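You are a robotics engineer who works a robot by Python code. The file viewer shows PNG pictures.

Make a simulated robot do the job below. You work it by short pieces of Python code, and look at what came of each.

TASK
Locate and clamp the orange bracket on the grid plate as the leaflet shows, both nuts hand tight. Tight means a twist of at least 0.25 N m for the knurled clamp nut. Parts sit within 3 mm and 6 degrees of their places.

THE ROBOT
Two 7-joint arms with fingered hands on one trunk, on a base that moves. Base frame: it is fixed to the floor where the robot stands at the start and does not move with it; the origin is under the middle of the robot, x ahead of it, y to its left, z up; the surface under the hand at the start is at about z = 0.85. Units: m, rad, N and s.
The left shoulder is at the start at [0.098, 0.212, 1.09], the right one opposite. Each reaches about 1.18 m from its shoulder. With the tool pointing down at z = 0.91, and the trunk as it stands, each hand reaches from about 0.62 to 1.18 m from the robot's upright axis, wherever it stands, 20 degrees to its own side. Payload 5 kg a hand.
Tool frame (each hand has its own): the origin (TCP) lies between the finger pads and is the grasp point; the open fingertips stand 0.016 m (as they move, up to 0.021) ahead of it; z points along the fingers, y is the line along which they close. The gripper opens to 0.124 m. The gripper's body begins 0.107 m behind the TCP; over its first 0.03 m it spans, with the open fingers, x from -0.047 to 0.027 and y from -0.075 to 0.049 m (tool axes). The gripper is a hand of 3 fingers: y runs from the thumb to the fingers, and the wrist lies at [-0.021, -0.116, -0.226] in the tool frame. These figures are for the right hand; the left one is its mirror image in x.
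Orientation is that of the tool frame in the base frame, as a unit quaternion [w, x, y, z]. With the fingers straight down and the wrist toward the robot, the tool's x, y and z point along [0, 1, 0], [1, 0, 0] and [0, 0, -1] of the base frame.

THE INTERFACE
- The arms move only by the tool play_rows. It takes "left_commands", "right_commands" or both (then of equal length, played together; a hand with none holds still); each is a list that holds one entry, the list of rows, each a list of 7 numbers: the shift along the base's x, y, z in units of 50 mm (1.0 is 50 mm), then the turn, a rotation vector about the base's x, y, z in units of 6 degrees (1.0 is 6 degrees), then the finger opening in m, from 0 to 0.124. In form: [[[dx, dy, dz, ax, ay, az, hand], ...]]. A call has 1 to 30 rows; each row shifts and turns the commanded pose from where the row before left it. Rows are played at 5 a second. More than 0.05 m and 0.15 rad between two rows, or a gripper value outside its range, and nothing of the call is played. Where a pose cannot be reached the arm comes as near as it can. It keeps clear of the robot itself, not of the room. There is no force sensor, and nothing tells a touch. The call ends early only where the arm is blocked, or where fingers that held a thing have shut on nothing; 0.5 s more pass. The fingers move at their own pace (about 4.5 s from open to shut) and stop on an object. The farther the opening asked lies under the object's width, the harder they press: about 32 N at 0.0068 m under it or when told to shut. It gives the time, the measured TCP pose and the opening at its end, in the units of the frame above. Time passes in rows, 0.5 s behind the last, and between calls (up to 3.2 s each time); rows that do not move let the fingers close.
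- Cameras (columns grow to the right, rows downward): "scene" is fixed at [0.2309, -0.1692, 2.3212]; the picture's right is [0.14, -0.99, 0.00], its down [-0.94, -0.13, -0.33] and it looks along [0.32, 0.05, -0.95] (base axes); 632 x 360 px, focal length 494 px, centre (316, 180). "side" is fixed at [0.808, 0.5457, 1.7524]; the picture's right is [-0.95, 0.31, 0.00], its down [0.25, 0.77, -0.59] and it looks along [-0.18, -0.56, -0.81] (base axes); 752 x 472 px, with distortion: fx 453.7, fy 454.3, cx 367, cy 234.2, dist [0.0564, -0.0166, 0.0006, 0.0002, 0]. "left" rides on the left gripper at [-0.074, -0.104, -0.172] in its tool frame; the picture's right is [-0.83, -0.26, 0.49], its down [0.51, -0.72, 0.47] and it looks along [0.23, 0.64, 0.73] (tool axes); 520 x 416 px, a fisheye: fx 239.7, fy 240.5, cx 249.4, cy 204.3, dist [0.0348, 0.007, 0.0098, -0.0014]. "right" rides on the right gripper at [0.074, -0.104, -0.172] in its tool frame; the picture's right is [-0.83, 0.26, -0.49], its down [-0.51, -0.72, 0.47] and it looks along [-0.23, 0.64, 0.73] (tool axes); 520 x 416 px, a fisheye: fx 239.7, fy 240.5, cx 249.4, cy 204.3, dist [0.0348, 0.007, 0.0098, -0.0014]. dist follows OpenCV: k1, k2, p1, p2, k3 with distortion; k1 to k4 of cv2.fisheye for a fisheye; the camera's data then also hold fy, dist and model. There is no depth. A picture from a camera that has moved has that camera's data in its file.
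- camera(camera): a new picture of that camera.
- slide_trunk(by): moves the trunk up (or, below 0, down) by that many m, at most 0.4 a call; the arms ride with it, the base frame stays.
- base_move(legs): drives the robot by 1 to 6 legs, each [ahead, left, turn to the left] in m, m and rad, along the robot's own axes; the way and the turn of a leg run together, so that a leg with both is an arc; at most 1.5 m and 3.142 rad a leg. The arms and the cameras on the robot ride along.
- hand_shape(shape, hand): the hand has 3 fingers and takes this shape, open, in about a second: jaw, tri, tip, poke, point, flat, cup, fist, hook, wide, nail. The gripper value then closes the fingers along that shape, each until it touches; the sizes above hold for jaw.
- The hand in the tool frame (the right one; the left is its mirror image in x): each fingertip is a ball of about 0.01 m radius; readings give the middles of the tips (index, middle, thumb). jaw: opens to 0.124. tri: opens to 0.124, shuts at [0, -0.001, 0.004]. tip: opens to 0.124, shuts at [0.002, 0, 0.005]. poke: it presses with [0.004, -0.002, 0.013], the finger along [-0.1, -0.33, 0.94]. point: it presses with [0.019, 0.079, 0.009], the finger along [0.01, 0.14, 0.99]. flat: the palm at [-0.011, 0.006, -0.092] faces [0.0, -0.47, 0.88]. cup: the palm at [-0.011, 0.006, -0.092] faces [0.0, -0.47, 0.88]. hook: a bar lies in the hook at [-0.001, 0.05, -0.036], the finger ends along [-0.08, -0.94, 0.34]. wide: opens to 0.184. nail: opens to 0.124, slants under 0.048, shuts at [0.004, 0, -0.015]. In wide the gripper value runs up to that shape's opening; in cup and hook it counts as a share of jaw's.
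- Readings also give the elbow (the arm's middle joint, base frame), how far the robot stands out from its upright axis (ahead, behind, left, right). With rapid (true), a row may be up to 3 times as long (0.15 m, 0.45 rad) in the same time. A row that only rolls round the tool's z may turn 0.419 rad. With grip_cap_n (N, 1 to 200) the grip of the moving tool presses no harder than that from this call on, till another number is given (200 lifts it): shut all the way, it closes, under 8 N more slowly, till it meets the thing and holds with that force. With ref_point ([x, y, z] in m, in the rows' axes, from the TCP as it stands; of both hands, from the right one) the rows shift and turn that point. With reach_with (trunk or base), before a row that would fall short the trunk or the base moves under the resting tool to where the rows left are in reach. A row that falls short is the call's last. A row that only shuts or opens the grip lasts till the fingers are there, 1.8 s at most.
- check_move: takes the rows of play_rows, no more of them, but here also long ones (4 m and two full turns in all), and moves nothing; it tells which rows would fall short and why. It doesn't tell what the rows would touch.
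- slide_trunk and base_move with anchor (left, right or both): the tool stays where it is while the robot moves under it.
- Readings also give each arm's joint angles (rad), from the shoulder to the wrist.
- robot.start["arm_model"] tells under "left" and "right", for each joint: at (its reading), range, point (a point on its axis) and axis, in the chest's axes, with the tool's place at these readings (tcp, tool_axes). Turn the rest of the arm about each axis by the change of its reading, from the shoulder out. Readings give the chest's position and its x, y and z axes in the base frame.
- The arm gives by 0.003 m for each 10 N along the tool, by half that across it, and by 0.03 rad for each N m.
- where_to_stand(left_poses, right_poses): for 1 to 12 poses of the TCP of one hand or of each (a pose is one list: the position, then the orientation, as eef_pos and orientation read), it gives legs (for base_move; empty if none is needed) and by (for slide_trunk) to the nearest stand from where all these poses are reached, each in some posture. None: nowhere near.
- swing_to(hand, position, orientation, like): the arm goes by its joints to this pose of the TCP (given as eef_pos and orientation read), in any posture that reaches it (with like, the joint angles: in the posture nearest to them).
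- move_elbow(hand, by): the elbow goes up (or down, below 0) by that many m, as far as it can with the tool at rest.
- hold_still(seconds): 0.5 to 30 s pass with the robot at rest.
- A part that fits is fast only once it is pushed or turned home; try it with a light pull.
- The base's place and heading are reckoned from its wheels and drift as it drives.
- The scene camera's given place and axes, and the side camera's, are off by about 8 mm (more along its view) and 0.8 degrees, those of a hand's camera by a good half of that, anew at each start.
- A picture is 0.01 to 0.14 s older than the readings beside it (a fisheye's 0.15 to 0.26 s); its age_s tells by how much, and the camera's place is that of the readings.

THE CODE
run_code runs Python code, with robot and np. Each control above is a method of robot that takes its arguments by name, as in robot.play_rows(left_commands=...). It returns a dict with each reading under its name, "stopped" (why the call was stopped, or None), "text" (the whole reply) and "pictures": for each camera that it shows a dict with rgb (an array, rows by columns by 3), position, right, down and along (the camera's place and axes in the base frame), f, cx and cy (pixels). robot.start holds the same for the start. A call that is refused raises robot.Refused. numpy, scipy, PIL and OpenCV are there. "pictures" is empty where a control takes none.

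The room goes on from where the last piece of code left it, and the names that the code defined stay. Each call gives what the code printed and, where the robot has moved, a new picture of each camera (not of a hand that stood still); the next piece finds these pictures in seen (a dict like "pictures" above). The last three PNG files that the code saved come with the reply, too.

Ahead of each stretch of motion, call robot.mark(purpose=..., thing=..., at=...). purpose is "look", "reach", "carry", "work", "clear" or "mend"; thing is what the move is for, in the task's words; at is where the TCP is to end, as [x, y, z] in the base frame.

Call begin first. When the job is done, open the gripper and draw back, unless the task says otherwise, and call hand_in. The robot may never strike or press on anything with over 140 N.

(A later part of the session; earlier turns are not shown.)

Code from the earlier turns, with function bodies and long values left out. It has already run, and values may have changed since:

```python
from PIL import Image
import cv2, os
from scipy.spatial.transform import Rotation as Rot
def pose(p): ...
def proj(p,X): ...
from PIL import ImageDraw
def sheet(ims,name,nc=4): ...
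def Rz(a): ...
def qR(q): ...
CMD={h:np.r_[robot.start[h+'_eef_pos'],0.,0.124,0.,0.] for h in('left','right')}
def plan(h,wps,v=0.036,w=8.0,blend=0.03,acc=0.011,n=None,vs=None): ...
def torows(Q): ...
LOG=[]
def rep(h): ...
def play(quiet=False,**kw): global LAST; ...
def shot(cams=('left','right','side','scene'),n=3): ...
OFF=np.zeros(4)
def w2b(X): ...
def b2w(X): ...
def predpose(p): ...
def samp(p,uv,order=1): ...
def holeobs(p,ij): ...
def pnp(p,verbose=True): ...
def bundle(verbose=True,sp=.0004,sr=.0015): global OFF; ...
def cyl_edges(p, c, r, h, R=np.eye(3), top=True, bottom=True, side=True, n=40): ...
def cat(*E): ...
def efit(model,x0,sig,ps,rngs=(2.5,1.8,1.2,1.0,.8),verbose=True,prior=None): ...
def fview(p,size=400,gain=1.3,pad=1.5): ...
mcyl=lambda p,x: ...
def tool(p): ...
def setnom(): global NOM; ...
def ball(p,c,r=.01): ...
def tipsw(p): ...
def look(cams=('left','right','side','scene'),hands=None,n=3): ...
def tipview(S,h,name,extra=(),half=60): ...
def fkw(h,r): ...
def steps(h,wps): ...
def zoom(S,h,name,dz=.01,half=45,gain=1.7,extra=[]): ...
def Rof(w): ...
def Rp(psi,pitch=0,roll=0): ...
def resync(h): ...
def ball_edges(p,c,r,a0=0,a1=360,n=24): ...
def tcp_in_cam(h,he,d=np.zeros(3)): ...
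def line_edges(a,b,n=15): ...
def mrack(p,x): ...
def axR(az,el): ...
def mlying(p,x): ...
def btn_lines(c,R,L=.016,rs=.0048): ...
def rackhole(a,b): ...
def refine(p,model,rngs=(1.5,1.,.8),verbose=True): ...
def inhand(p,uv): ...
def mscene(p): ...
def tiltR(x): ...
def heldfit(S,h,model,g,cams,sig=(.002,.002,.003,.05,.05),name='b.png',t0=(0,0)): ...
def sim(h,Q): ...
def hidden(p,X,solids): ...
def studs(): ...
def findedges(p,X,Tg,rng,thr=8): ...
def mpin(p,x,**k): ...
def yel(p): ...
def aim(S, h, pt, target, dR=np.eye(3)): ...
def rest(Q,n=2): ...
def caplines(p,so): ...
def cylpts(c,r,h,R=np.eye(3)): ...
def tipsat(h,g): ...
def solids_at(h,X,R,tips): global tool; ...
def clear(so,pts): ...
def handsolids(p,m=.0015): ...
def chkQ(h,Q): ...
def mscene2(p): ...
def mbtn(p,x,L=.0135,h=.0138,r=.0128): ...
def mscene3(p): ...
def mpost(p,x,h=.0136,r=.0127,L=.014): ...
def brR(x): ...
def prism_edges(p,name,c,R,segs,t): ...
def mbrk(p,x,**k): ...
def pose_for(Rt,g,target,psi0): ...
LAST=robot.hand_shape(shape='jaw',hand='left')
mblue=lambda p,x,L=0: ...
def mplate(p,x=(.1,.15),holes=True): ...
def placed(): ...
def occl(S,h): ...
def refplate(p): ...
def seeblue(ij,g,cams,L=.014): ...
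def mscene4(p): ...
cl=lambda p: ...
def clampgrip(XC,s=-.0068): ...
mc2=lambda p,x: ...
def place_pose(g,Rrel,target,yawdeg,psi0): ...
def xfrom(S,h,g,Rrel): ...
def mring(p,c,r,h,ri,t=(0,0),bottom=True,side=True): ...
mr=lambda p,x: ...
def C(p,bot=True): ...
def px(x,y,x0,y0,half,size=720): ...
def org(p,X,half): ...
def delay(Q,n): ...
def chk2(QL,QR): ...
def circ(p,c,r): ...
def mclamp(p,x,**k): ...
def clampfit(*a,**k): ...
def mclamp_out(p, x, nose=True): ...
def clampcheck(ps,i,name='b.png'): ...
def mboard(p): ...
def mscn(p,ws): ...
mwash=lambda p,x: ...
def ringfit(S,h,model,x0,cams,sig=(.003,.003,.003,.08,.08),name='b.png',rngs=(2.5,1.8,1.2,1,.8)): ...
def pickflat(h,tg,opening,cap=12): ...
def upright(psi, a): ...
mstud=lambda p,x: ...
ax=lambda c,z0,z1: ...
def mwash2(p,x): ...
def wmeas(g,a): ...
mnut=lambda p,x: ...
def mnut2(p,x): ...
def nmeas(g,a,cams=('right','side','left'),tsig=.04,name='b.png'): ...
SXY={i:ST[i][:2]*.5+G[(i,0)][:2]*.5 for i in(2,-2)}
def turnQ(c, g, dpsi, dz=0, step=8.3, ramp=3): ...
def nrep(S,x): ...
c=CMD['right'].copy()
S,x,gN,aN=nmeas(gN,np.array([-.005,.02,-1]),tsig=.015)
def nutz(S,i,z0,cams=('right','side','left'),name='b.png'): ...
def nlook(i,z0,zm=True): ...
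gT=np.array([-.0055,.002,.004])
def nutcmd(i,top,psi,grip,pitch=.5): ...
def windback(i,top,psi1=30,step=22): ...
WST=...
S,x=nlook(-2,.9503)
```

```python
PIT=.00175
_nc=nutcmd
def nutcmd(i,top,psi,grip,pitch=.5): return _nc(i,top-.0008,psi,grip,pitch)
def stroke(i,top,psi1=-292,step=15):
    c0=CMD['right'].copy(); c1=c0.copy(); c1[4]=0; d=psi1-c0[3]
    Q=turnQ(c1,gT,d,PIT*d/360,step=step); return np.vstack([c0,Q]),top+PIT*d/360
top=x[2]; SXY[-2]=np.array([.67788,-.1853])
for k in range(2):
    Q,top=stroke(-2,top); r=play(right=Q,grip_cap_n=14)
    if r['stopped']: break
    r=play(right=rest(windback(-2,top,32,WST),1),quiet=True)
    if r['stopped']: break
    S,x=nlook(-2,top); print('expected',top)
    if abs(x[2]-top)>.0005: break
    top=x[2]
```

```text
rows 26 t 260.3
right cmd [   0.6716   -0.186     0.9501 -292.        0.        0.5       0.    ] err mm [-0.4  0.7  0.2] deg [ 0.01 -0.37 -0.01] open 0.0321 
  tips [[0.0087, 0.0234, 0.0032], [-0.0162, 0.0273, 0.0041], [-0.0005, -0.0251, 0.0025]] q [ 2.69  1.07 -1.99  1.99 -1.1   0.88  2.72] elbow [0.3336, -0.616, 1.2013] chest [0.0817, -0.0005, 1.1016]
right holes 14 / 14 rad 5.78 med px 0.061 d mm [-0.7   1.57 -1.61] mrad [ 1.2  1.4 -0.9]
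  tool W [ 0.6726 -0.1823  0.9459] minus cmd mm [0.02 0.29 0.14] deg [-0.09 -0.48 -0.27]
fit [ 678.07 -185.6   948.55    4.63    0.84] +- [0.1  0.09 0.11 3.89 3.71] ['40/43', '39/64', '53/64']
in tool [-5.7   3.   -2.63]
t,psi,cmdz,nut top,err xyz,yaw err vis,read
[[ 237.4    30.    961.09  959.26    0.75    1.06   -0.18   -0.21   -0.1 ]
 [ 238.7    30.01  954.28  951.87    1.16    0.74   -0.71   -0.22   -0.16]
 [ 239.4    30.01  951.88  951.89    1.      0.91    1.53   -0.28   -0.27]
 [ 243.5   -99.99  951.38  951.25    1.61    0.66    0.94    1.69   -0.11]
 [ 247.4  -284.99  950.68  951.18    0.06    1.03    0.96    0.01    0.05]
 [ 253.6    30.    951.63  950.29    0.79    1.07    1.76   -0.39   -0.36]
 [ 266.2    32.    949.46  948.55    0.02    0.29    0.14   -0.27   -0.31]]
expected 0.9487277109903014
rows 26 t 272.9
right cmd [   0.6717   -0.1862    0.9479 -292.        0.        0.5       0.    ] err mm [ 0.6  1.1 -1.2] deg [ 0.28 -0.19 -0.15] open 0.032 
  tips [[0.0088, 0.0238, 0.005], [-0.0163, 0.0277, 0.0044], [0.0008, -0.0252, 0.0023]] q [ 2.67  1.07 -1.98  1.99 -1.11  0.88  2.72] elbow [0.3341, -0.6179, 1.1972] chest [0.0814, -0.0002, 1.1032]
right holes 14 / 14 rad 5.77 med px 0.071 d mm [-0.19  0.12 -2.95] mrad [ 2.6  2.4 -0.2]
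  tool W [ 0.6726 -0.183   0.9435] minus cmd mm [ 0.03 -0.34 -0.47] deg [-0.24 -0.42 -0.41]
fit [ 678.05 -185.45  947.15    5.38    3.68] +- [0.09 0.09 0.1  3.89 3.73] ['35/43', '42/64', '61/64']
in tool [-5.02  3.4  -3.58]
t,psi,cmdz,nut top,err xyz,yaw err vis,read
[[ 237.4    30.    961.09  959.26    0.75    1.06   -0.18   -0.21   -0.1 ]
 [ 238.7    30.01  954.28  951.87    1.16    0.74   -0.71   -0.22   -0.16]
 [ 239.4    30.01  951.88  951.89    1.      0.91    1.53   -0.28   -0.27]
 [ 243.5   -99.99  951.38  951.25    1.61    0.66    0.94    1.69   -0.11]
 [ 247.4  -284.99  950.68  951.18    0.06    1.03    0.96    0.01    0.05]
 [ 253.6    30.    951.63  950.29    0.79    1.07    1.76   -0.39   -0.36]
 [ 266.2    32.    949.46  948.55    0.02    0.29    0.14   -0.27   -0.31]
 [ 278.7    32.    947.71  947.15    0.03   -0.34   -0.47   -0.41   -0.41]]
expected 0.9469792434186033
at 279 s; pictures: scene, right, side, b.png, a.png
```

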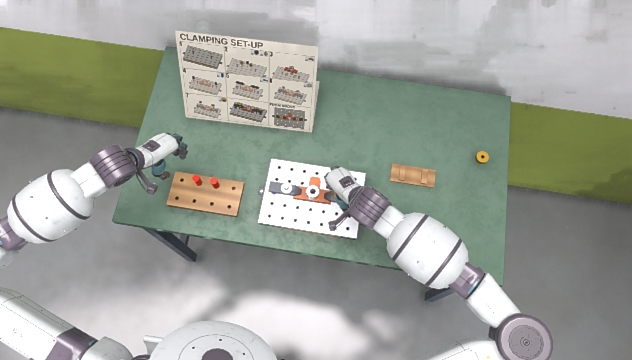

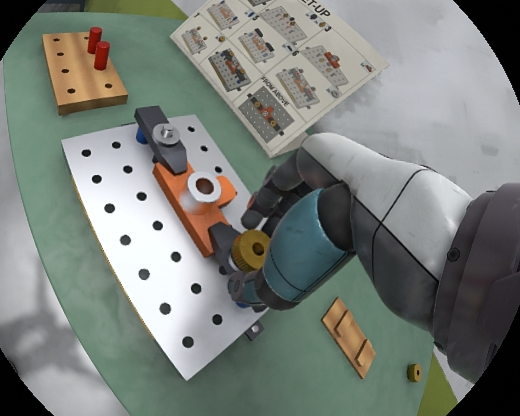

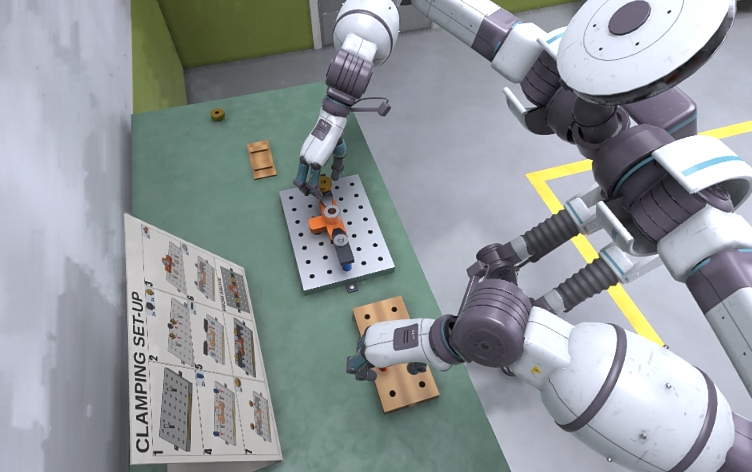

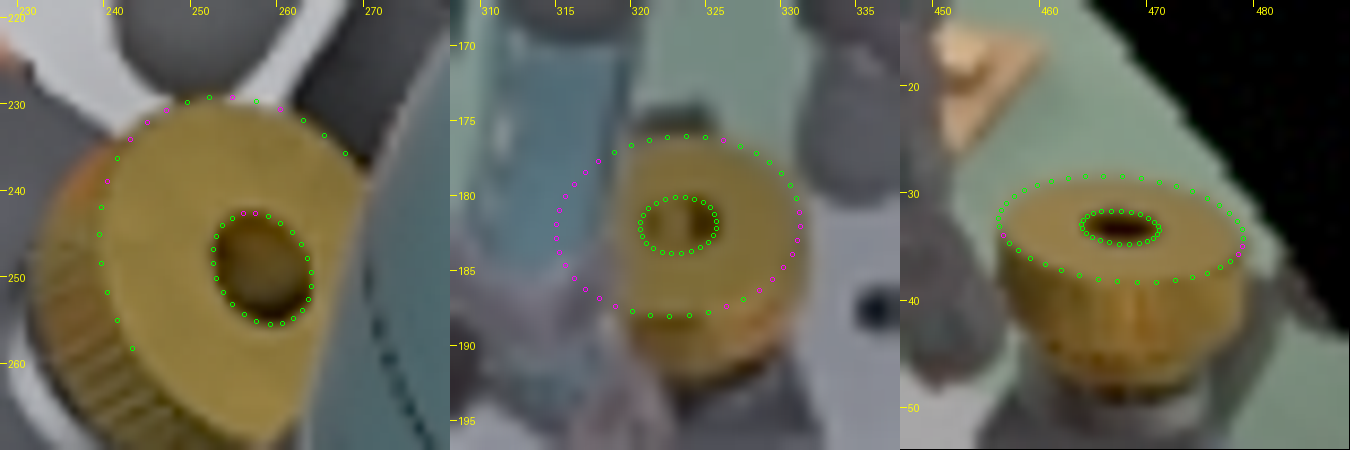

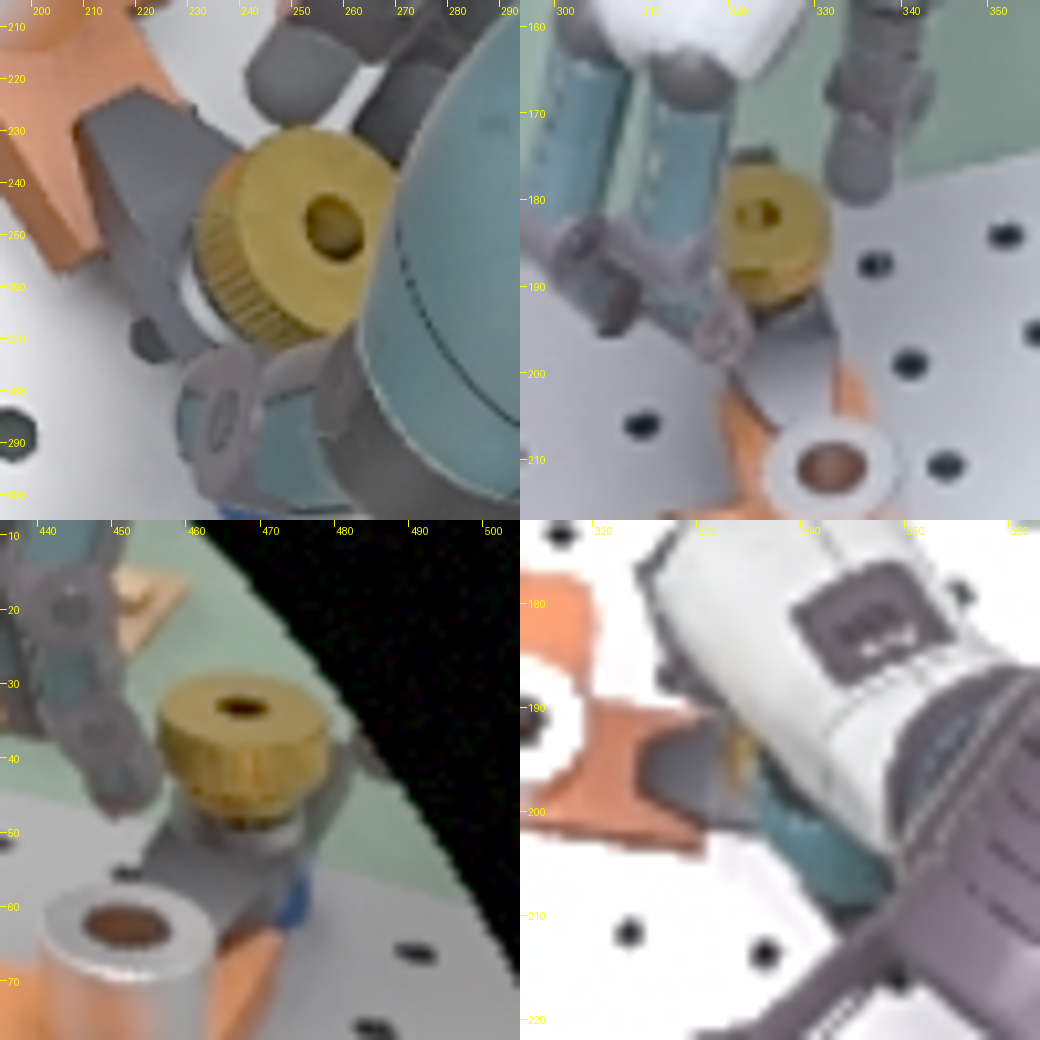

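```python
def nutcmd(i,top,psi,grip,pitch=.5):
    c=_nc(i,top,psi,grip,pitch); c[:2]+=[.0003,.0003]; return c
top=.9471
Q,top=stroke(-2,top); r=play(right=rest(Q,1))
def tq():
    rr=np.degrees(Rot.from_matrix(qR(LAST['right_orientation'])@Rof(CMD['right']).T).as_rotvec()); t=np.array(LAST['right_fingertips'])*1e3
    print('psi',CMD['right'][3].round(1),'yaw lag',rr[2].round(2),'tips',t.round(1).tolist(),'open',LAST['right_opening']); return rr[2]
lag=tq()
if lag<.3 and not r['stopped']:
    r=play(right=rest(windback(-2,top,32,WST),1),quiet=True)
S,x=nlook(-2,top); print('expected',top)
```

```text
rows 27 t 285.4
right cmd [   0.6717   -0.1862    0.9461 -292.        0.        0.5       0.    ] err mm [-1.   0.9 -0.9] deg [ 0.15 -0.28 -0.15] open 0.0315 
  tips [[0.0083, 0.0241, 0.0052], [-0.0161, 0.0251, 0.0046], [0.0004, -0.0259, 0.003]] q [ 2.67  1.07 -1.98  1.99 -1.11  0.87  2.72] elbow [0.3357, -0.6157, 1.1956] chest [0.0817, 0.0004, 1.1028]
psi -292.0 yaw lag -0.15 tips [[8.3, 24.1, 5.2], [-16.1, 25.1, 4.6], [0.4, -25.9, 3.0]] open 0.0315
right holes 14 / 14 rad 5.77 med px 0.059 d mm [ 0.14  0.63 -2.41] mrad [ 1.8  1.2 -3.5]
  tool W [ 0.6734 -0.1821  0.9421] minus cmd mm [ 0.53  0.25 -1.2 ] deg [-0.15 -0.5  -0.27]
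fit [ 678.04 -185.52  945.54    3.74    3.15] +- [0.09 0.09 0.1  3.75 3.68] ['36/43', '39/64', '60/64']
in tool [-5.42  2.21 -3.37]
t,psi,cmdz,nut top,err xyz,yaw err vis,read
[[ 238.7    30.01  954.28  951.87    1.16    0.74   -0.71   -0.22   -0.16]
 [ 239.4    30.01  951.88  951.89    1.      0.91    1.53   -0.28   -0.27]
 [ 243.5   -99.99  951.38  951.25    1.61    0.66    0.94    1.69   -0.11]
 [ 247.4  -284.99  950.68  951.18    0.06    1.03    0.96    0.01    0.05]
 [ 253.6    30.    951.63  950.29    0.79    1.07    1.76   -0.39   -0.36]
 [ 266.2    32.    949.46  948.55    0.02    0.29    0.14   -0.27   -0.31]
 [ 278.7    32.    947.71  947.15    0.03   -0.34   -0.47   -0.41   -0.41]
 [ 291.5    32.    947.05  945.54    0.53    0.25   -1.2    -0.27   -0.31]]
expected 0.9455250000000001
at 292 s; pictures: scene, side, b.png, a.png
```

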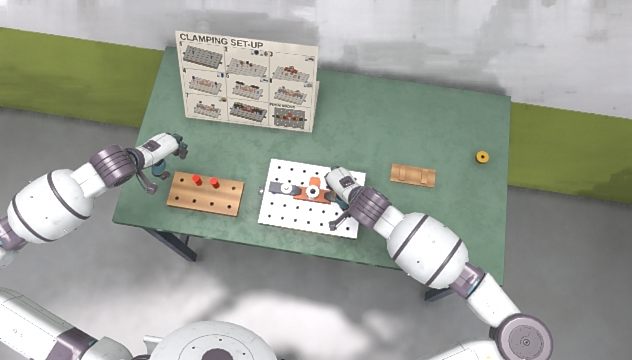

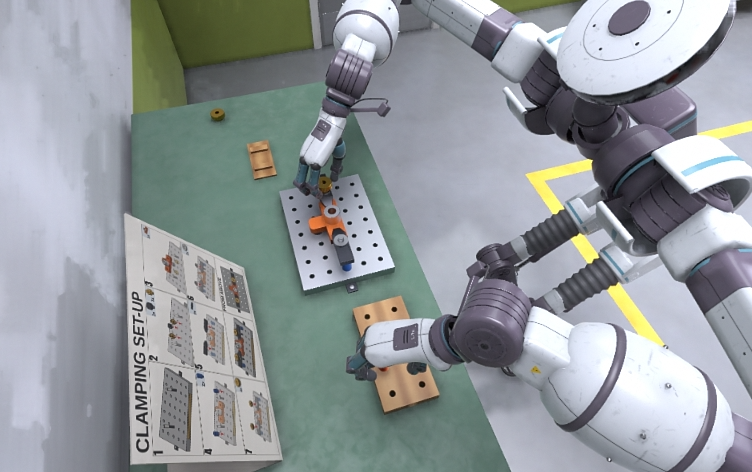

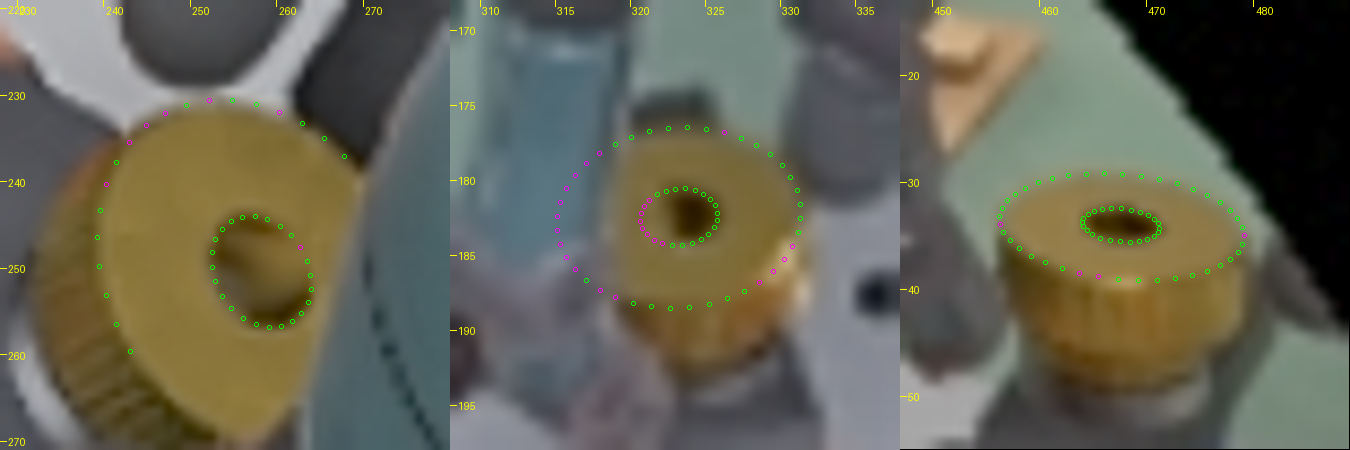

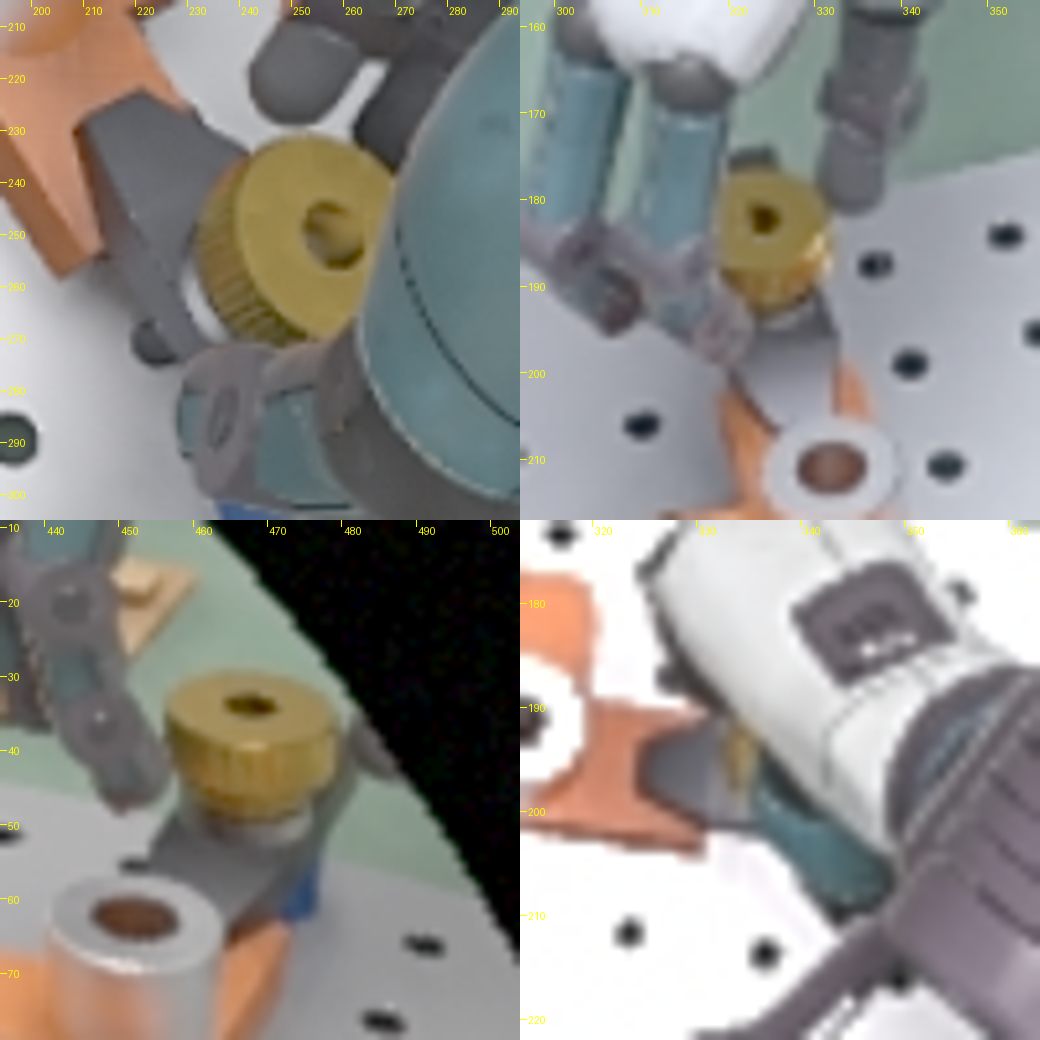

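```python
top=x[2]; TS=[]
Q,top=stroke(-2,top,-68,step=13); r=play(right=Q,grip_cap_n=22,quiet=True); lag=tq(); TS.append(shot(('right',),1))
while lag<.2 and CMD['right'][3]>-250 and not r['stopped']:
    r=play(right=turnQ(CMD['right'].copy(),gT,-50,-PIT*50/360,step=12,ramp=2),quiet=True); top-=PIT*50/360; lag=tq()
S,x=nlook(-2,top); print('expected',top)
```

```text
psi -68.0 yaw lag -0.44 tips [[8.3, 23.3, 4.9], [-15.6, 25.6, 5.0], [-1.3, -25.5, 3.4]] open 0.0293
psi -118.0 yaw lag -0.02 tips [[8.3, 23.3, 4.9], [-15.6, 25.6, 5.0], [-0.6, -24.7, 2.2]] open 0.0293
psi -168.0 yaw lag 0.02 tips [[9.2, 22.7, 5.8], [-15.6, 25.6, 5.0], [-0.6, -24.7, 2.2]] open 0.0292
psi -218.0 yaw lag 0.21 tips [[9.4, 19.1, 4.2], [-14.8, 26.9, 5.3], [3.9, -21.6, 2.2]] open 0.0289
right holes 10 / 10 rad 5.71 med px 0.045 d mm [ 4.5  -1.38 -2.34] mrad [14.5 -6.2 -5.5]
  tool W [ 0.6736 -0.1951  0.9407] minus cmd mm [-2.05 -3.6  -1.39] deg [0.16 0.74 0.95]
fit [ 677.87 -185.27  944.73    2.8     0.49] +- [0.08 0.09 0.1  3.87 3.86] ['23/30', '50/64', '47/64']
in tool [-10.36   2.63  -4.03]
t,psi,cmdz,nut top,err xyz,yaw err vis,read
[[ 239.4    30.01  951.88  951.89    1.      0.91    1.53   -0.28   -0.27]
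 [ 243.5   -99.99  951.38  951.25    1.61    0.66    0.94    1.69   -0.11]
 [ 247.4  -284.99  950.68  951.18    0.06    1.03    0.96    0.01    0.05]
 [ 253.6    30.    951.63  950.29    0.79    1.07    1.76   -0.39   -0.36]
 [ 266.2    32.    949.46  948.55    0.02    0.29    0.14   -0.27   -0.31]
 [ 278.7    32.    947.71  947.15    0.03   -0.34   -0.47   -0.41   -0.41]
 [ 291.5    32.    947.05  945.54    0.53    0.25   -1.2    -0.27   -0.31]
 [ 300.3  -218.    945.84  944.73   -2.05   -3.6    -1.39    0.95    0.21]]
expected 0.9443230690343352
at 300 s; pictures: scene, right, side, b.png, a.png
```

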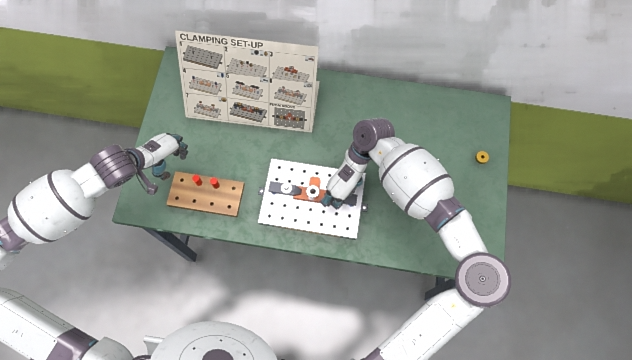

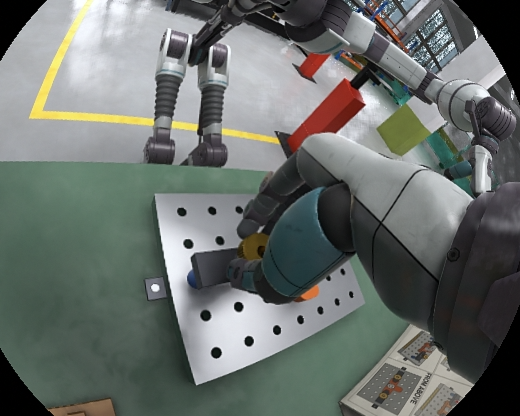

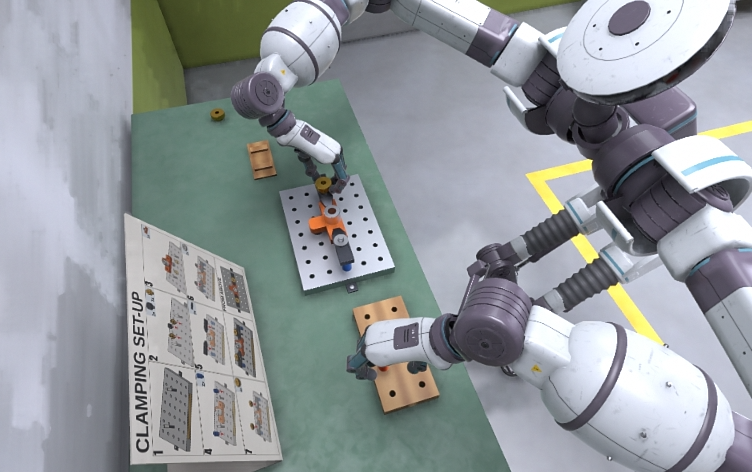

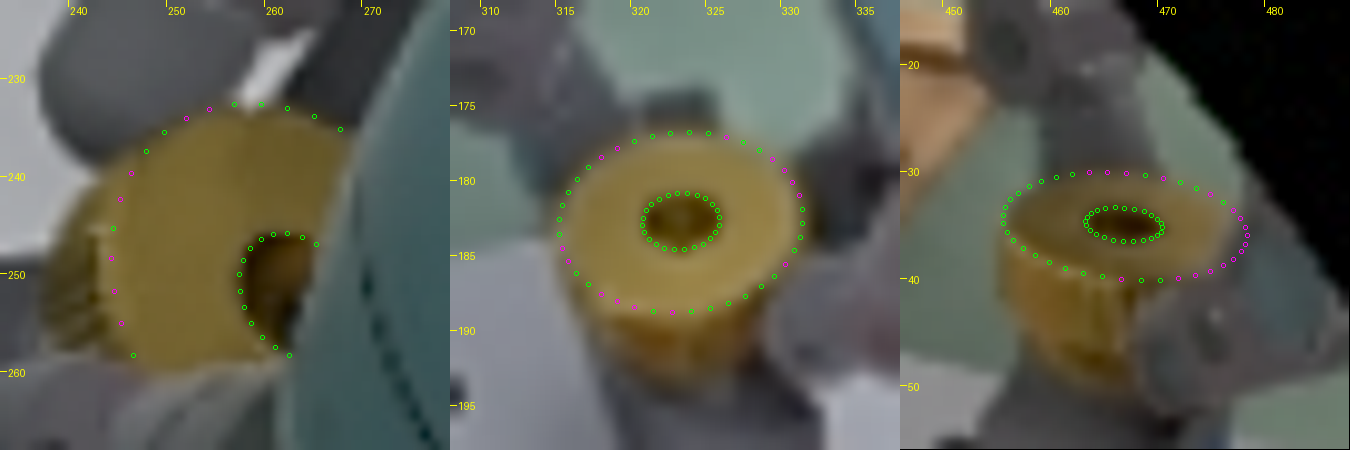

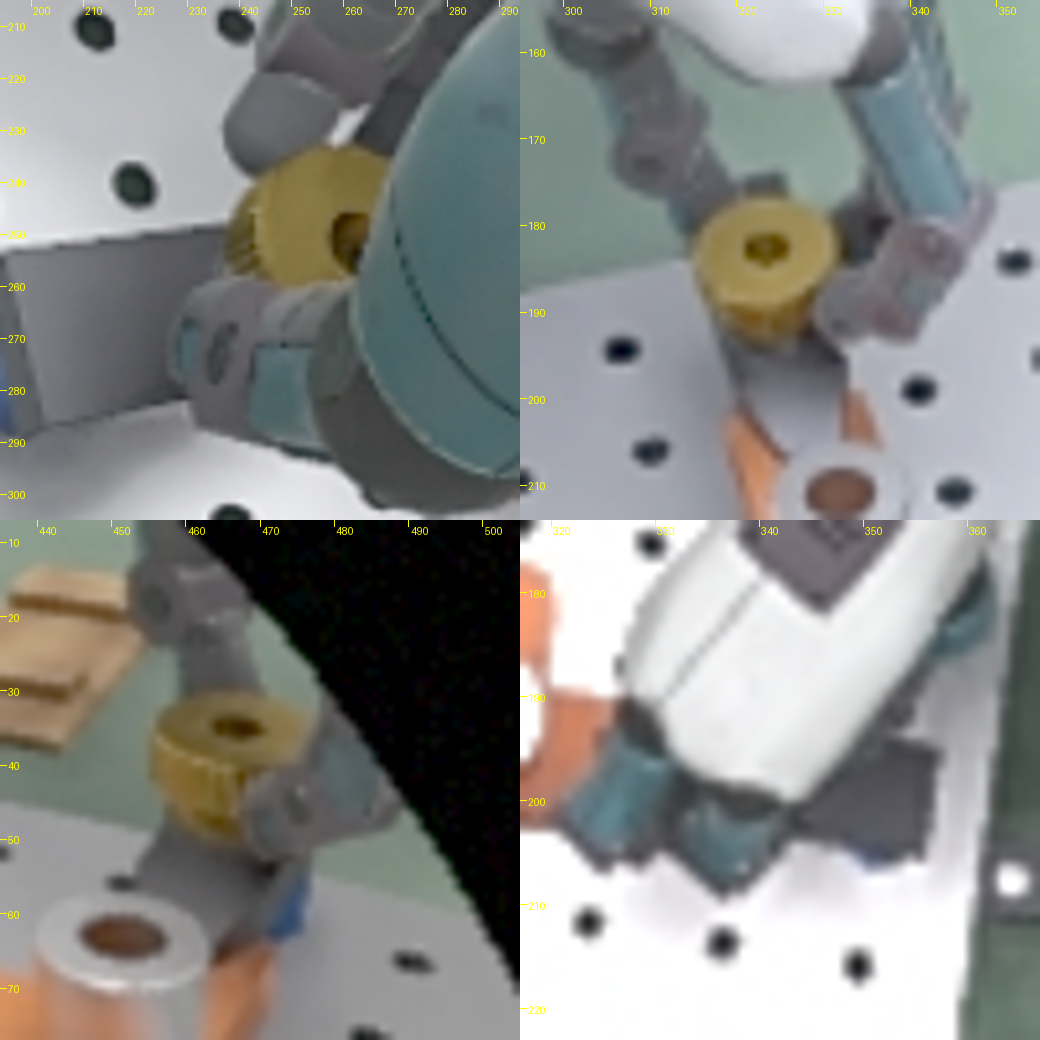

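```python
rep('right')
for c,r in LOG[-4:]: print(c['right'][3],((np.array(r['right_eef_pos'])-c['right'][:3])*1e3).round(1),np.degrees(Rot.from_matrix(qR(r['right_orientation'])@Rof(c['right']).T).as_rotvec()).round(2))
S,x=nlook(-2,.9447)
clampcheck([S[c] for c in('right','scene','side')],-2,'c.png')
```

```text
right cmd [   0.676    -0.1917    0.9458 -218.        0.        0.5       0.    ] err mm [-3.  -2.5 -2.1] deg [0.06 0.17 0.21] open 0.0289 
  tips [[0.0094, 0.0191, 0.0042], [-0.0148, 0.0269, 0.0053], [0.0039, -0.0216, 0.0022]] q [ 2.62  0.77 -2.02  1.62 -0.63  1.55  1.35] elbow [0.439, -0.5234, 1.2283] chest [0.0806, -0.001, 1.1017]
-68.0 [ 0.6 -1.  -1.3] [-0.23  0.17 -0.44]
-118.0 [-0.4 -0.9 -1.3] [-0.31  0.07 -0.02]
-168.0 [-1.9  0.9 -0.4] [0.   0.48 0.02]
-218.0 [-3.  -2.5 -2.1] [0.06 0.17 0.21]
right holes 10 / 10 rad 5.71 med px 0.044 d mm [ 4.5  -1.39 -2.35] mrad [14.5 -6.2 -5.5]
  tool W [ 0.6736 -0.1951  0.9407] minus cmd mm [-2.05 -3.6  -1.39] deg [0.17 0.74 0.95]
fit [ 677.86 -185.27  944.76    2.84    0.43] +- [0.08 0.09 0.1  3.83 3.86] ['23/30', '52/64', '47/64']
in tool [-10.35   2.63  -4.07]
t,psi,cmdz,nut top,err xyz,yaw err vis,read
[[ 243.5   -99.99  951.38  951.25    1.61    0.66    0.94    1.69   -0.11]
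 [ 247.4  -284.99  950.68  951.18    0.06    1.03    0.96    0.01    0.05]
 [ 253.6    30.    951.63  950.29    0.79    1.07    1.76   -0.39   -0.36]
 [ 266.2    32.    949.46  948.55    0.02    0.29    0.14   -0.27   -0.31]
 [ 278.7    32.    947.71  947.15    0.03   -0.34   -0.47   -0.41   -0.41]
 [ 291.5    32.    947.05  945.54    0.53    0.25   -1.2    -0.27   -0.31]
 [ 300.3  -218.    945.84  944.73   -2.05   -3.6    -1.39    0.95    0.21]
 [ 300.3  -218.    945.84  944.76   -2.05   -3.6    -1.39    0.95    0.21]]
fit [ 678.12 -185.92  918.02 1558.09    0.02   -0.01] +- [0.21 0.16 0.25 6.53 1.   1.  ] ['25/45', '17/45', '23/45']
clamp -2 off mm [ 0.37 -0.59] yaw off 0.13
at 300 s; pictures: b.png, a.png, c.png
```

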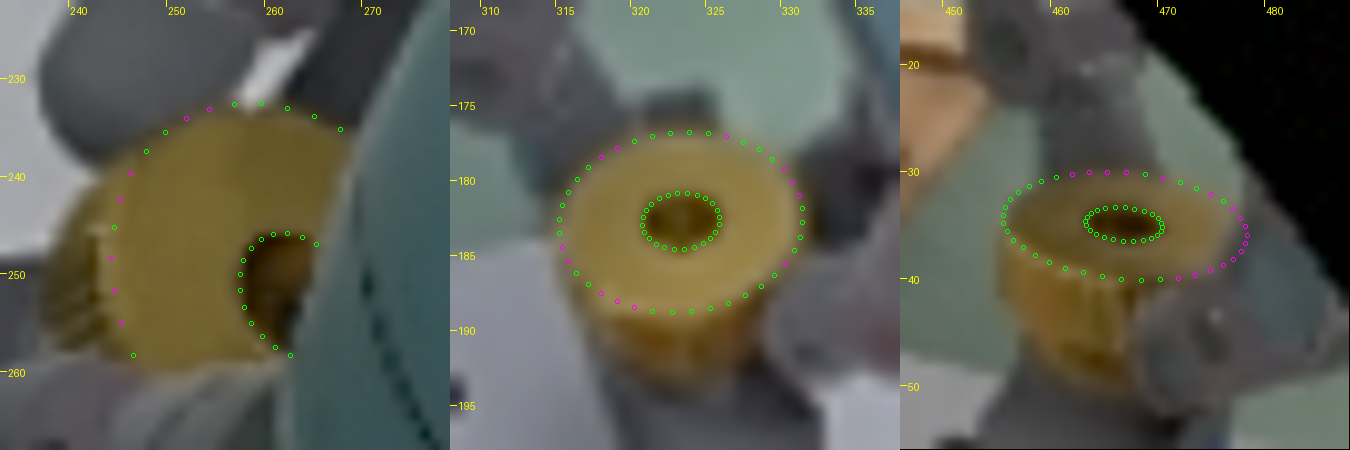

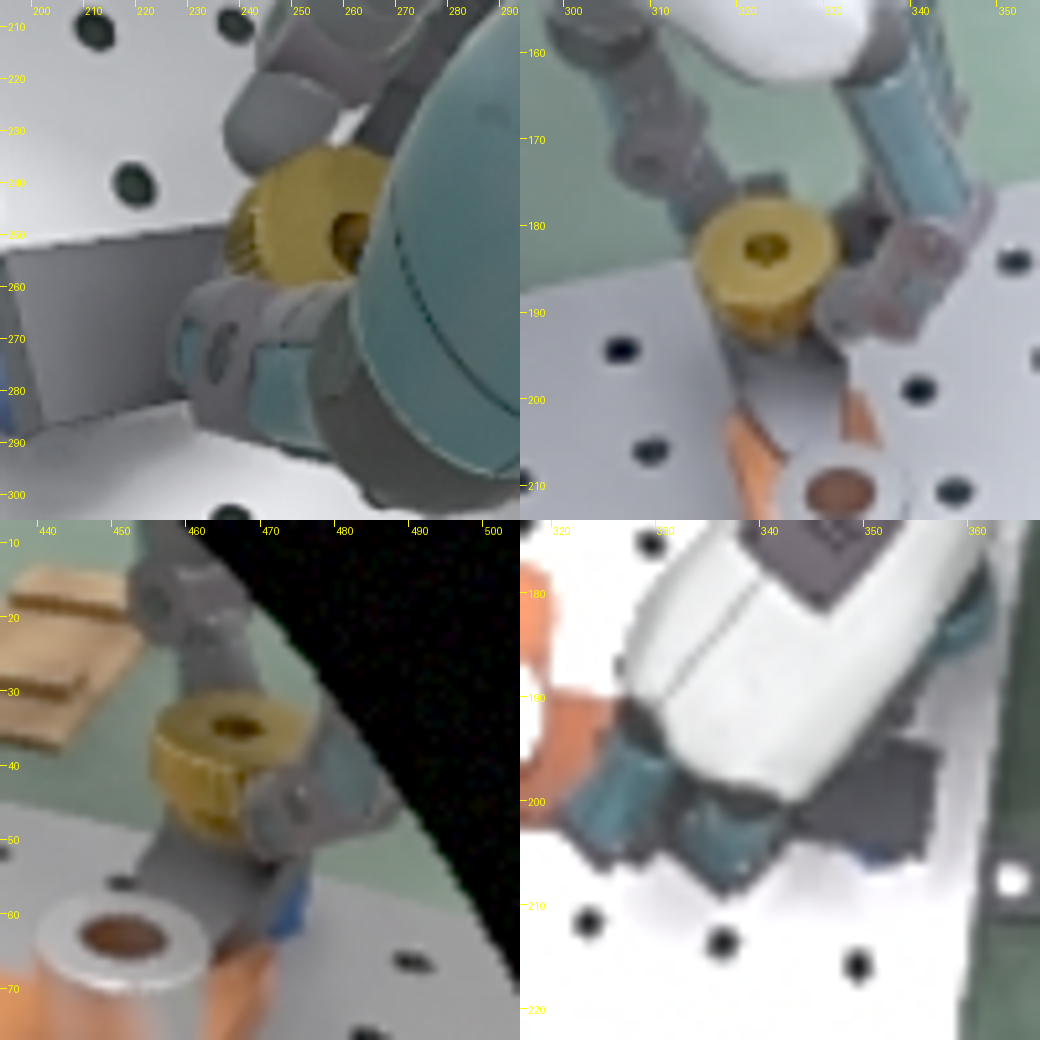

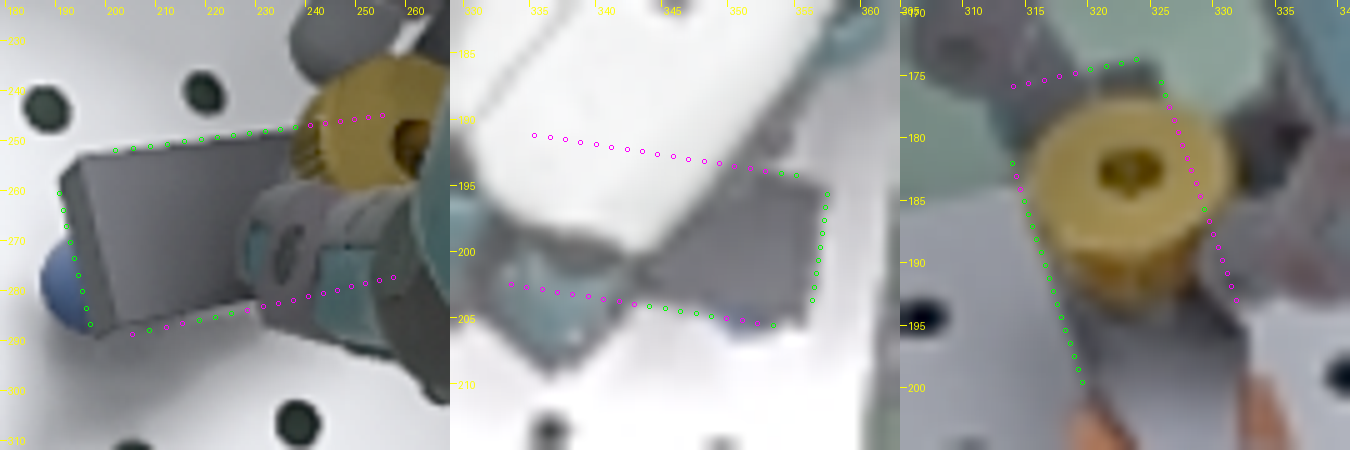

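```python
Sl0=S
def yawv(S): X,R=tool(S['right']); return np.degrees(Rot.from_matrix(Rz(np.degrees(OFF[3]))@R@Rof(S['right']['cmd']).T).as_rotvec())
c=CMD['right'].copy(); gF=np.array([-.0015,.002,.004])
def fincmd(i,top,psi,grip):
    c=nutcmd(i,top+.0012,psi,grip); c[:3]+=Rof(c)@(gT-gF); return c
c1=c.copy(); c1[4]=.045; c2=fincmd(-2,.9447,c[3]+4,.045); c3=c2.copy(); c3[4]=0
play(right=rest(np.vstack([c,c1,c2,c2,c3]),1),grip_cap_n=32,quiet=True); tq()
S,x=nlook(-2,.9447); Sl1=S
```

```text
psi -214.0 yaw lag -0.21 tips [[9.2, 26.6, 3.5], [-15.7, 25.3, 4.6], [1.1, -25.6, 2.9]] open 0.0327
right holes 10 / 10 rad 5.67 med px 0.046 d mm [ 0.53 -0.92 -2.55] mrad [ 2.4  2.5 -0.6]
  tool W [ 0.6802 -0.1882  0.9431] minus cmd mm [ 1.88  0.07 -0.63] deg [ 0.55  0.33 -0.32]
fit [ 677.74 -185.41  944.49    2.15   -0.65] +- [0.09 0.09 0.1  3.75 3.87] ['33/46', '46/64', '31/64']
in tool [-0.92  3.64 -1.36]
t,psi,cmdz,nut top,err xyz,yaw err vis,read
[[ 247.4  -284.99  950.68  951.18    0.06    1.03    0.96    0.01    0.05]
 [ 253.6    30.    951.63  950.29    0.79    1.07    1.76   -0.39   -0.36]
 [ 266.2    32.    949.46  948.55    0.02    0.29    0.14   -0.27   -0.31]
 [ 278.7    32.    947.71  947.15    0.03   -0.34   -0.47   -0.41   -0.41]
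 [ 291.5    32.    947.05  945.54    0.53    0.25   -1.2    -0.27   -0.31]
 [ 300.3  -218.    945.84  944.73   -2.05   -3.6    -1.39    0.95    0.21]
 [ 300.3  -218.    945.84  944.76   -2.05   -3.6    -1.39    0.95    0.21]
 [ 303.3  -214.    947.43  944.49    1.88    0.07   -0.63   -0.32   -0.21]]
at 303 s; pictures: scene, right, side, b.png, a.png
```

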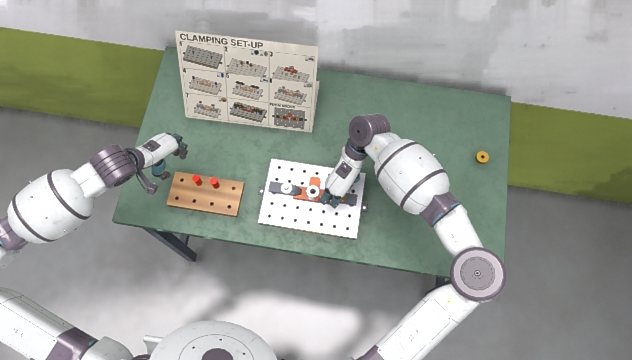

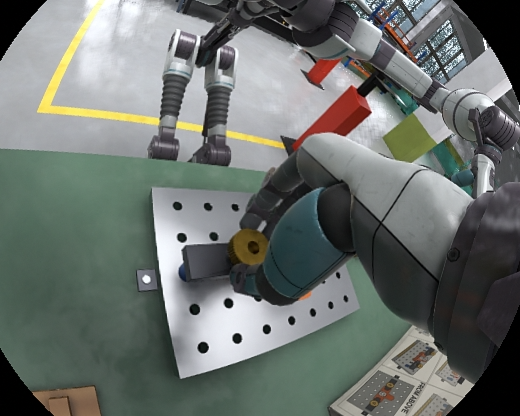

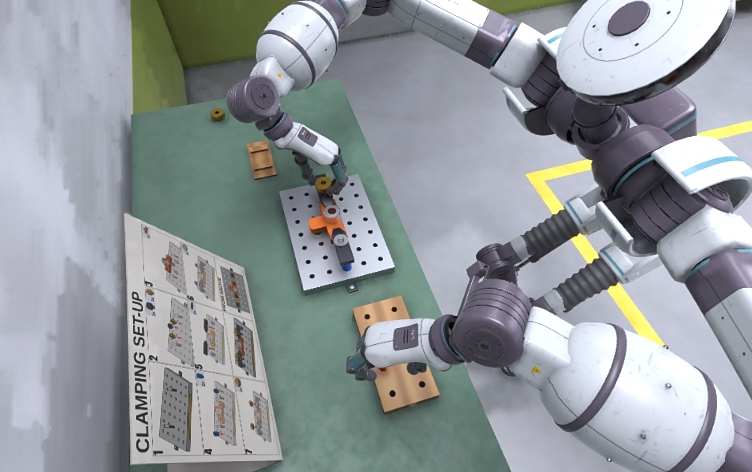

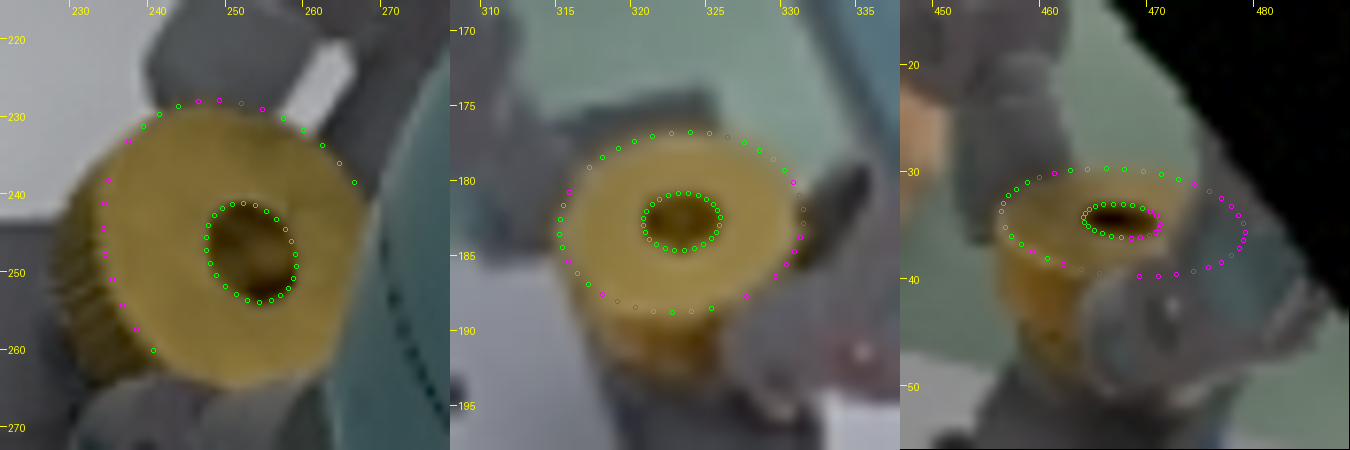

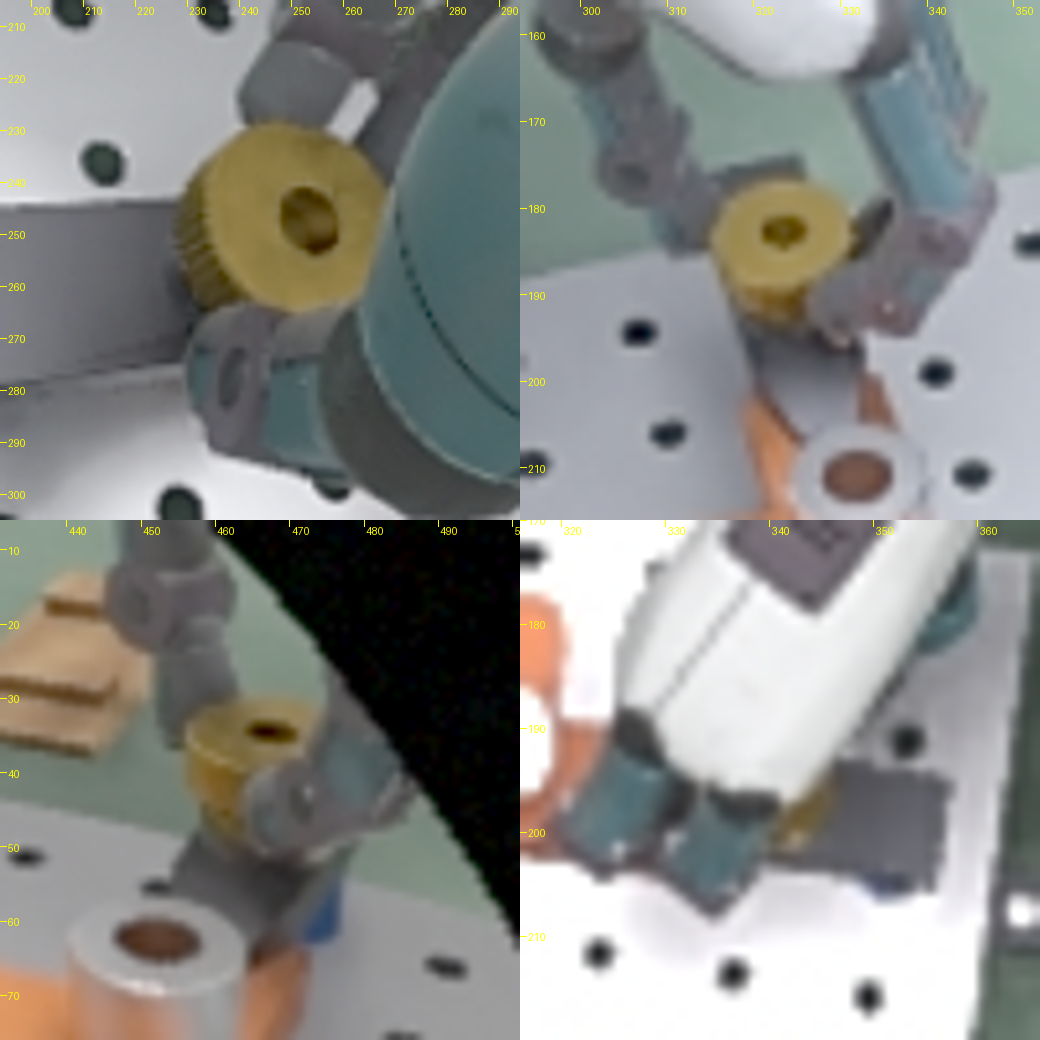

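```python
def unwrap(S,i,top,h=(.002,.012),r=.0198):
    p=S['right']; T=pose(p)[1]; a0=np.degrees(np.arctan2(T[1]-SXY[i][1],T[0]-SXY[i][0]))
    A=np.radians(np.arange(round(a0/10)*10-60,round(a0/10)*10+60,.125)); Z=top-np.linspace(*h,60)
    P=np.stack([SXY[i][0]+r*np.cos(A)[None]+0*Z[:,None],SXY[i][1]+r*np.sin(A)[None]+0*Z[:,None],Z[:,None]+0*A[None]],-1)
    uv=proj(p,P.reshape(-1,3)).reshape(len(Z),len(A),2).astype(np.float32)-.5
    im=cv2.remap(p['rgb'].astype(np.float32),uv[...,0],uv[...,1],cv2.INTER_CUBIC); im=Image.fromarray(np.clip(im*2.2,0,255).astype(np.uint8)).resize((960,120)); d=ImageDraw.Draw(im)
    for k in range(0,960,80): d.text((k,0),'|%d'%round(np.degrees(A[k])),fill=(0,255,255))
    return im
play(right=rest(turnQ(CMD['right'].copy(),gF,-16,0,step=4,ramp=0),1),quiet=True); tq()
S,x=nlook(-2,.9445); Sl2=S
sheet([unwrap(s,-2,.9445) for s in(Sl0,Sl1,Sl2)],'c.png',1)
```

```text
psi -230.0 yaw lag 0.13 tips [[10.0, 23.9, 3.9], [-15.7, 25.3, 4.6], [-4.5, -23.8, 2.5]] open 0.0288
right holes 6 / 6 rad 5.76 med px 0.025 d mm [-0.01 -1.42 -1.7 ] mrad [-0.4  5.2  1.1]
  tool W [ 0.6772 -0.1899  0.9432] minus cmd mm [-0.48 -1.52 -0.46] deg [ 0.39  0.47 -0.05]
fit [ 677.77 -185.53  944.68    1.13   -1.69] +- [0.09 0.13 0.17 3.86 3.95] ['28/44', '38/64', '11/64']
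in tool [-3.31  3.02 -1.41]
t,psi,cmdz,nut top,err xyz,yaw err vis,read
[[ 253.6    30.    951.63  950.29    0.79    1.07    1.76   -0.39   -0.36]
 [ 266.2    32.    949.46  948.55    0.02    0.29    0.14   -0.27   -0.31]
 [ 278.7    32.    947.71  947.15    0.03   -0.34   -0.47   -0.41   -0.41]
 [ 291.5    32.    947.05  945.54    0.53    0.25   -1.2    -0.27   -0.31]
 [ 300.3  -218.    945.84  944.73   -2.05   -3.6    -1.39    0.95    0.21]
 [ 300.3  -218.    945.84  944.76   -2.05   -3.6    -1.39    0.95    0.21]
 [ 303.3  -214.    947.43  944.49    1.88    0.07   -0.63   -0.32   -0.21]
 [ 304.7  -230.    947.43  944.68   -0.48   -1.52   -0.46   -0.05    0.13]]
at 305 s; pictures: scene, right, side, b.png, a.png, c.png
```

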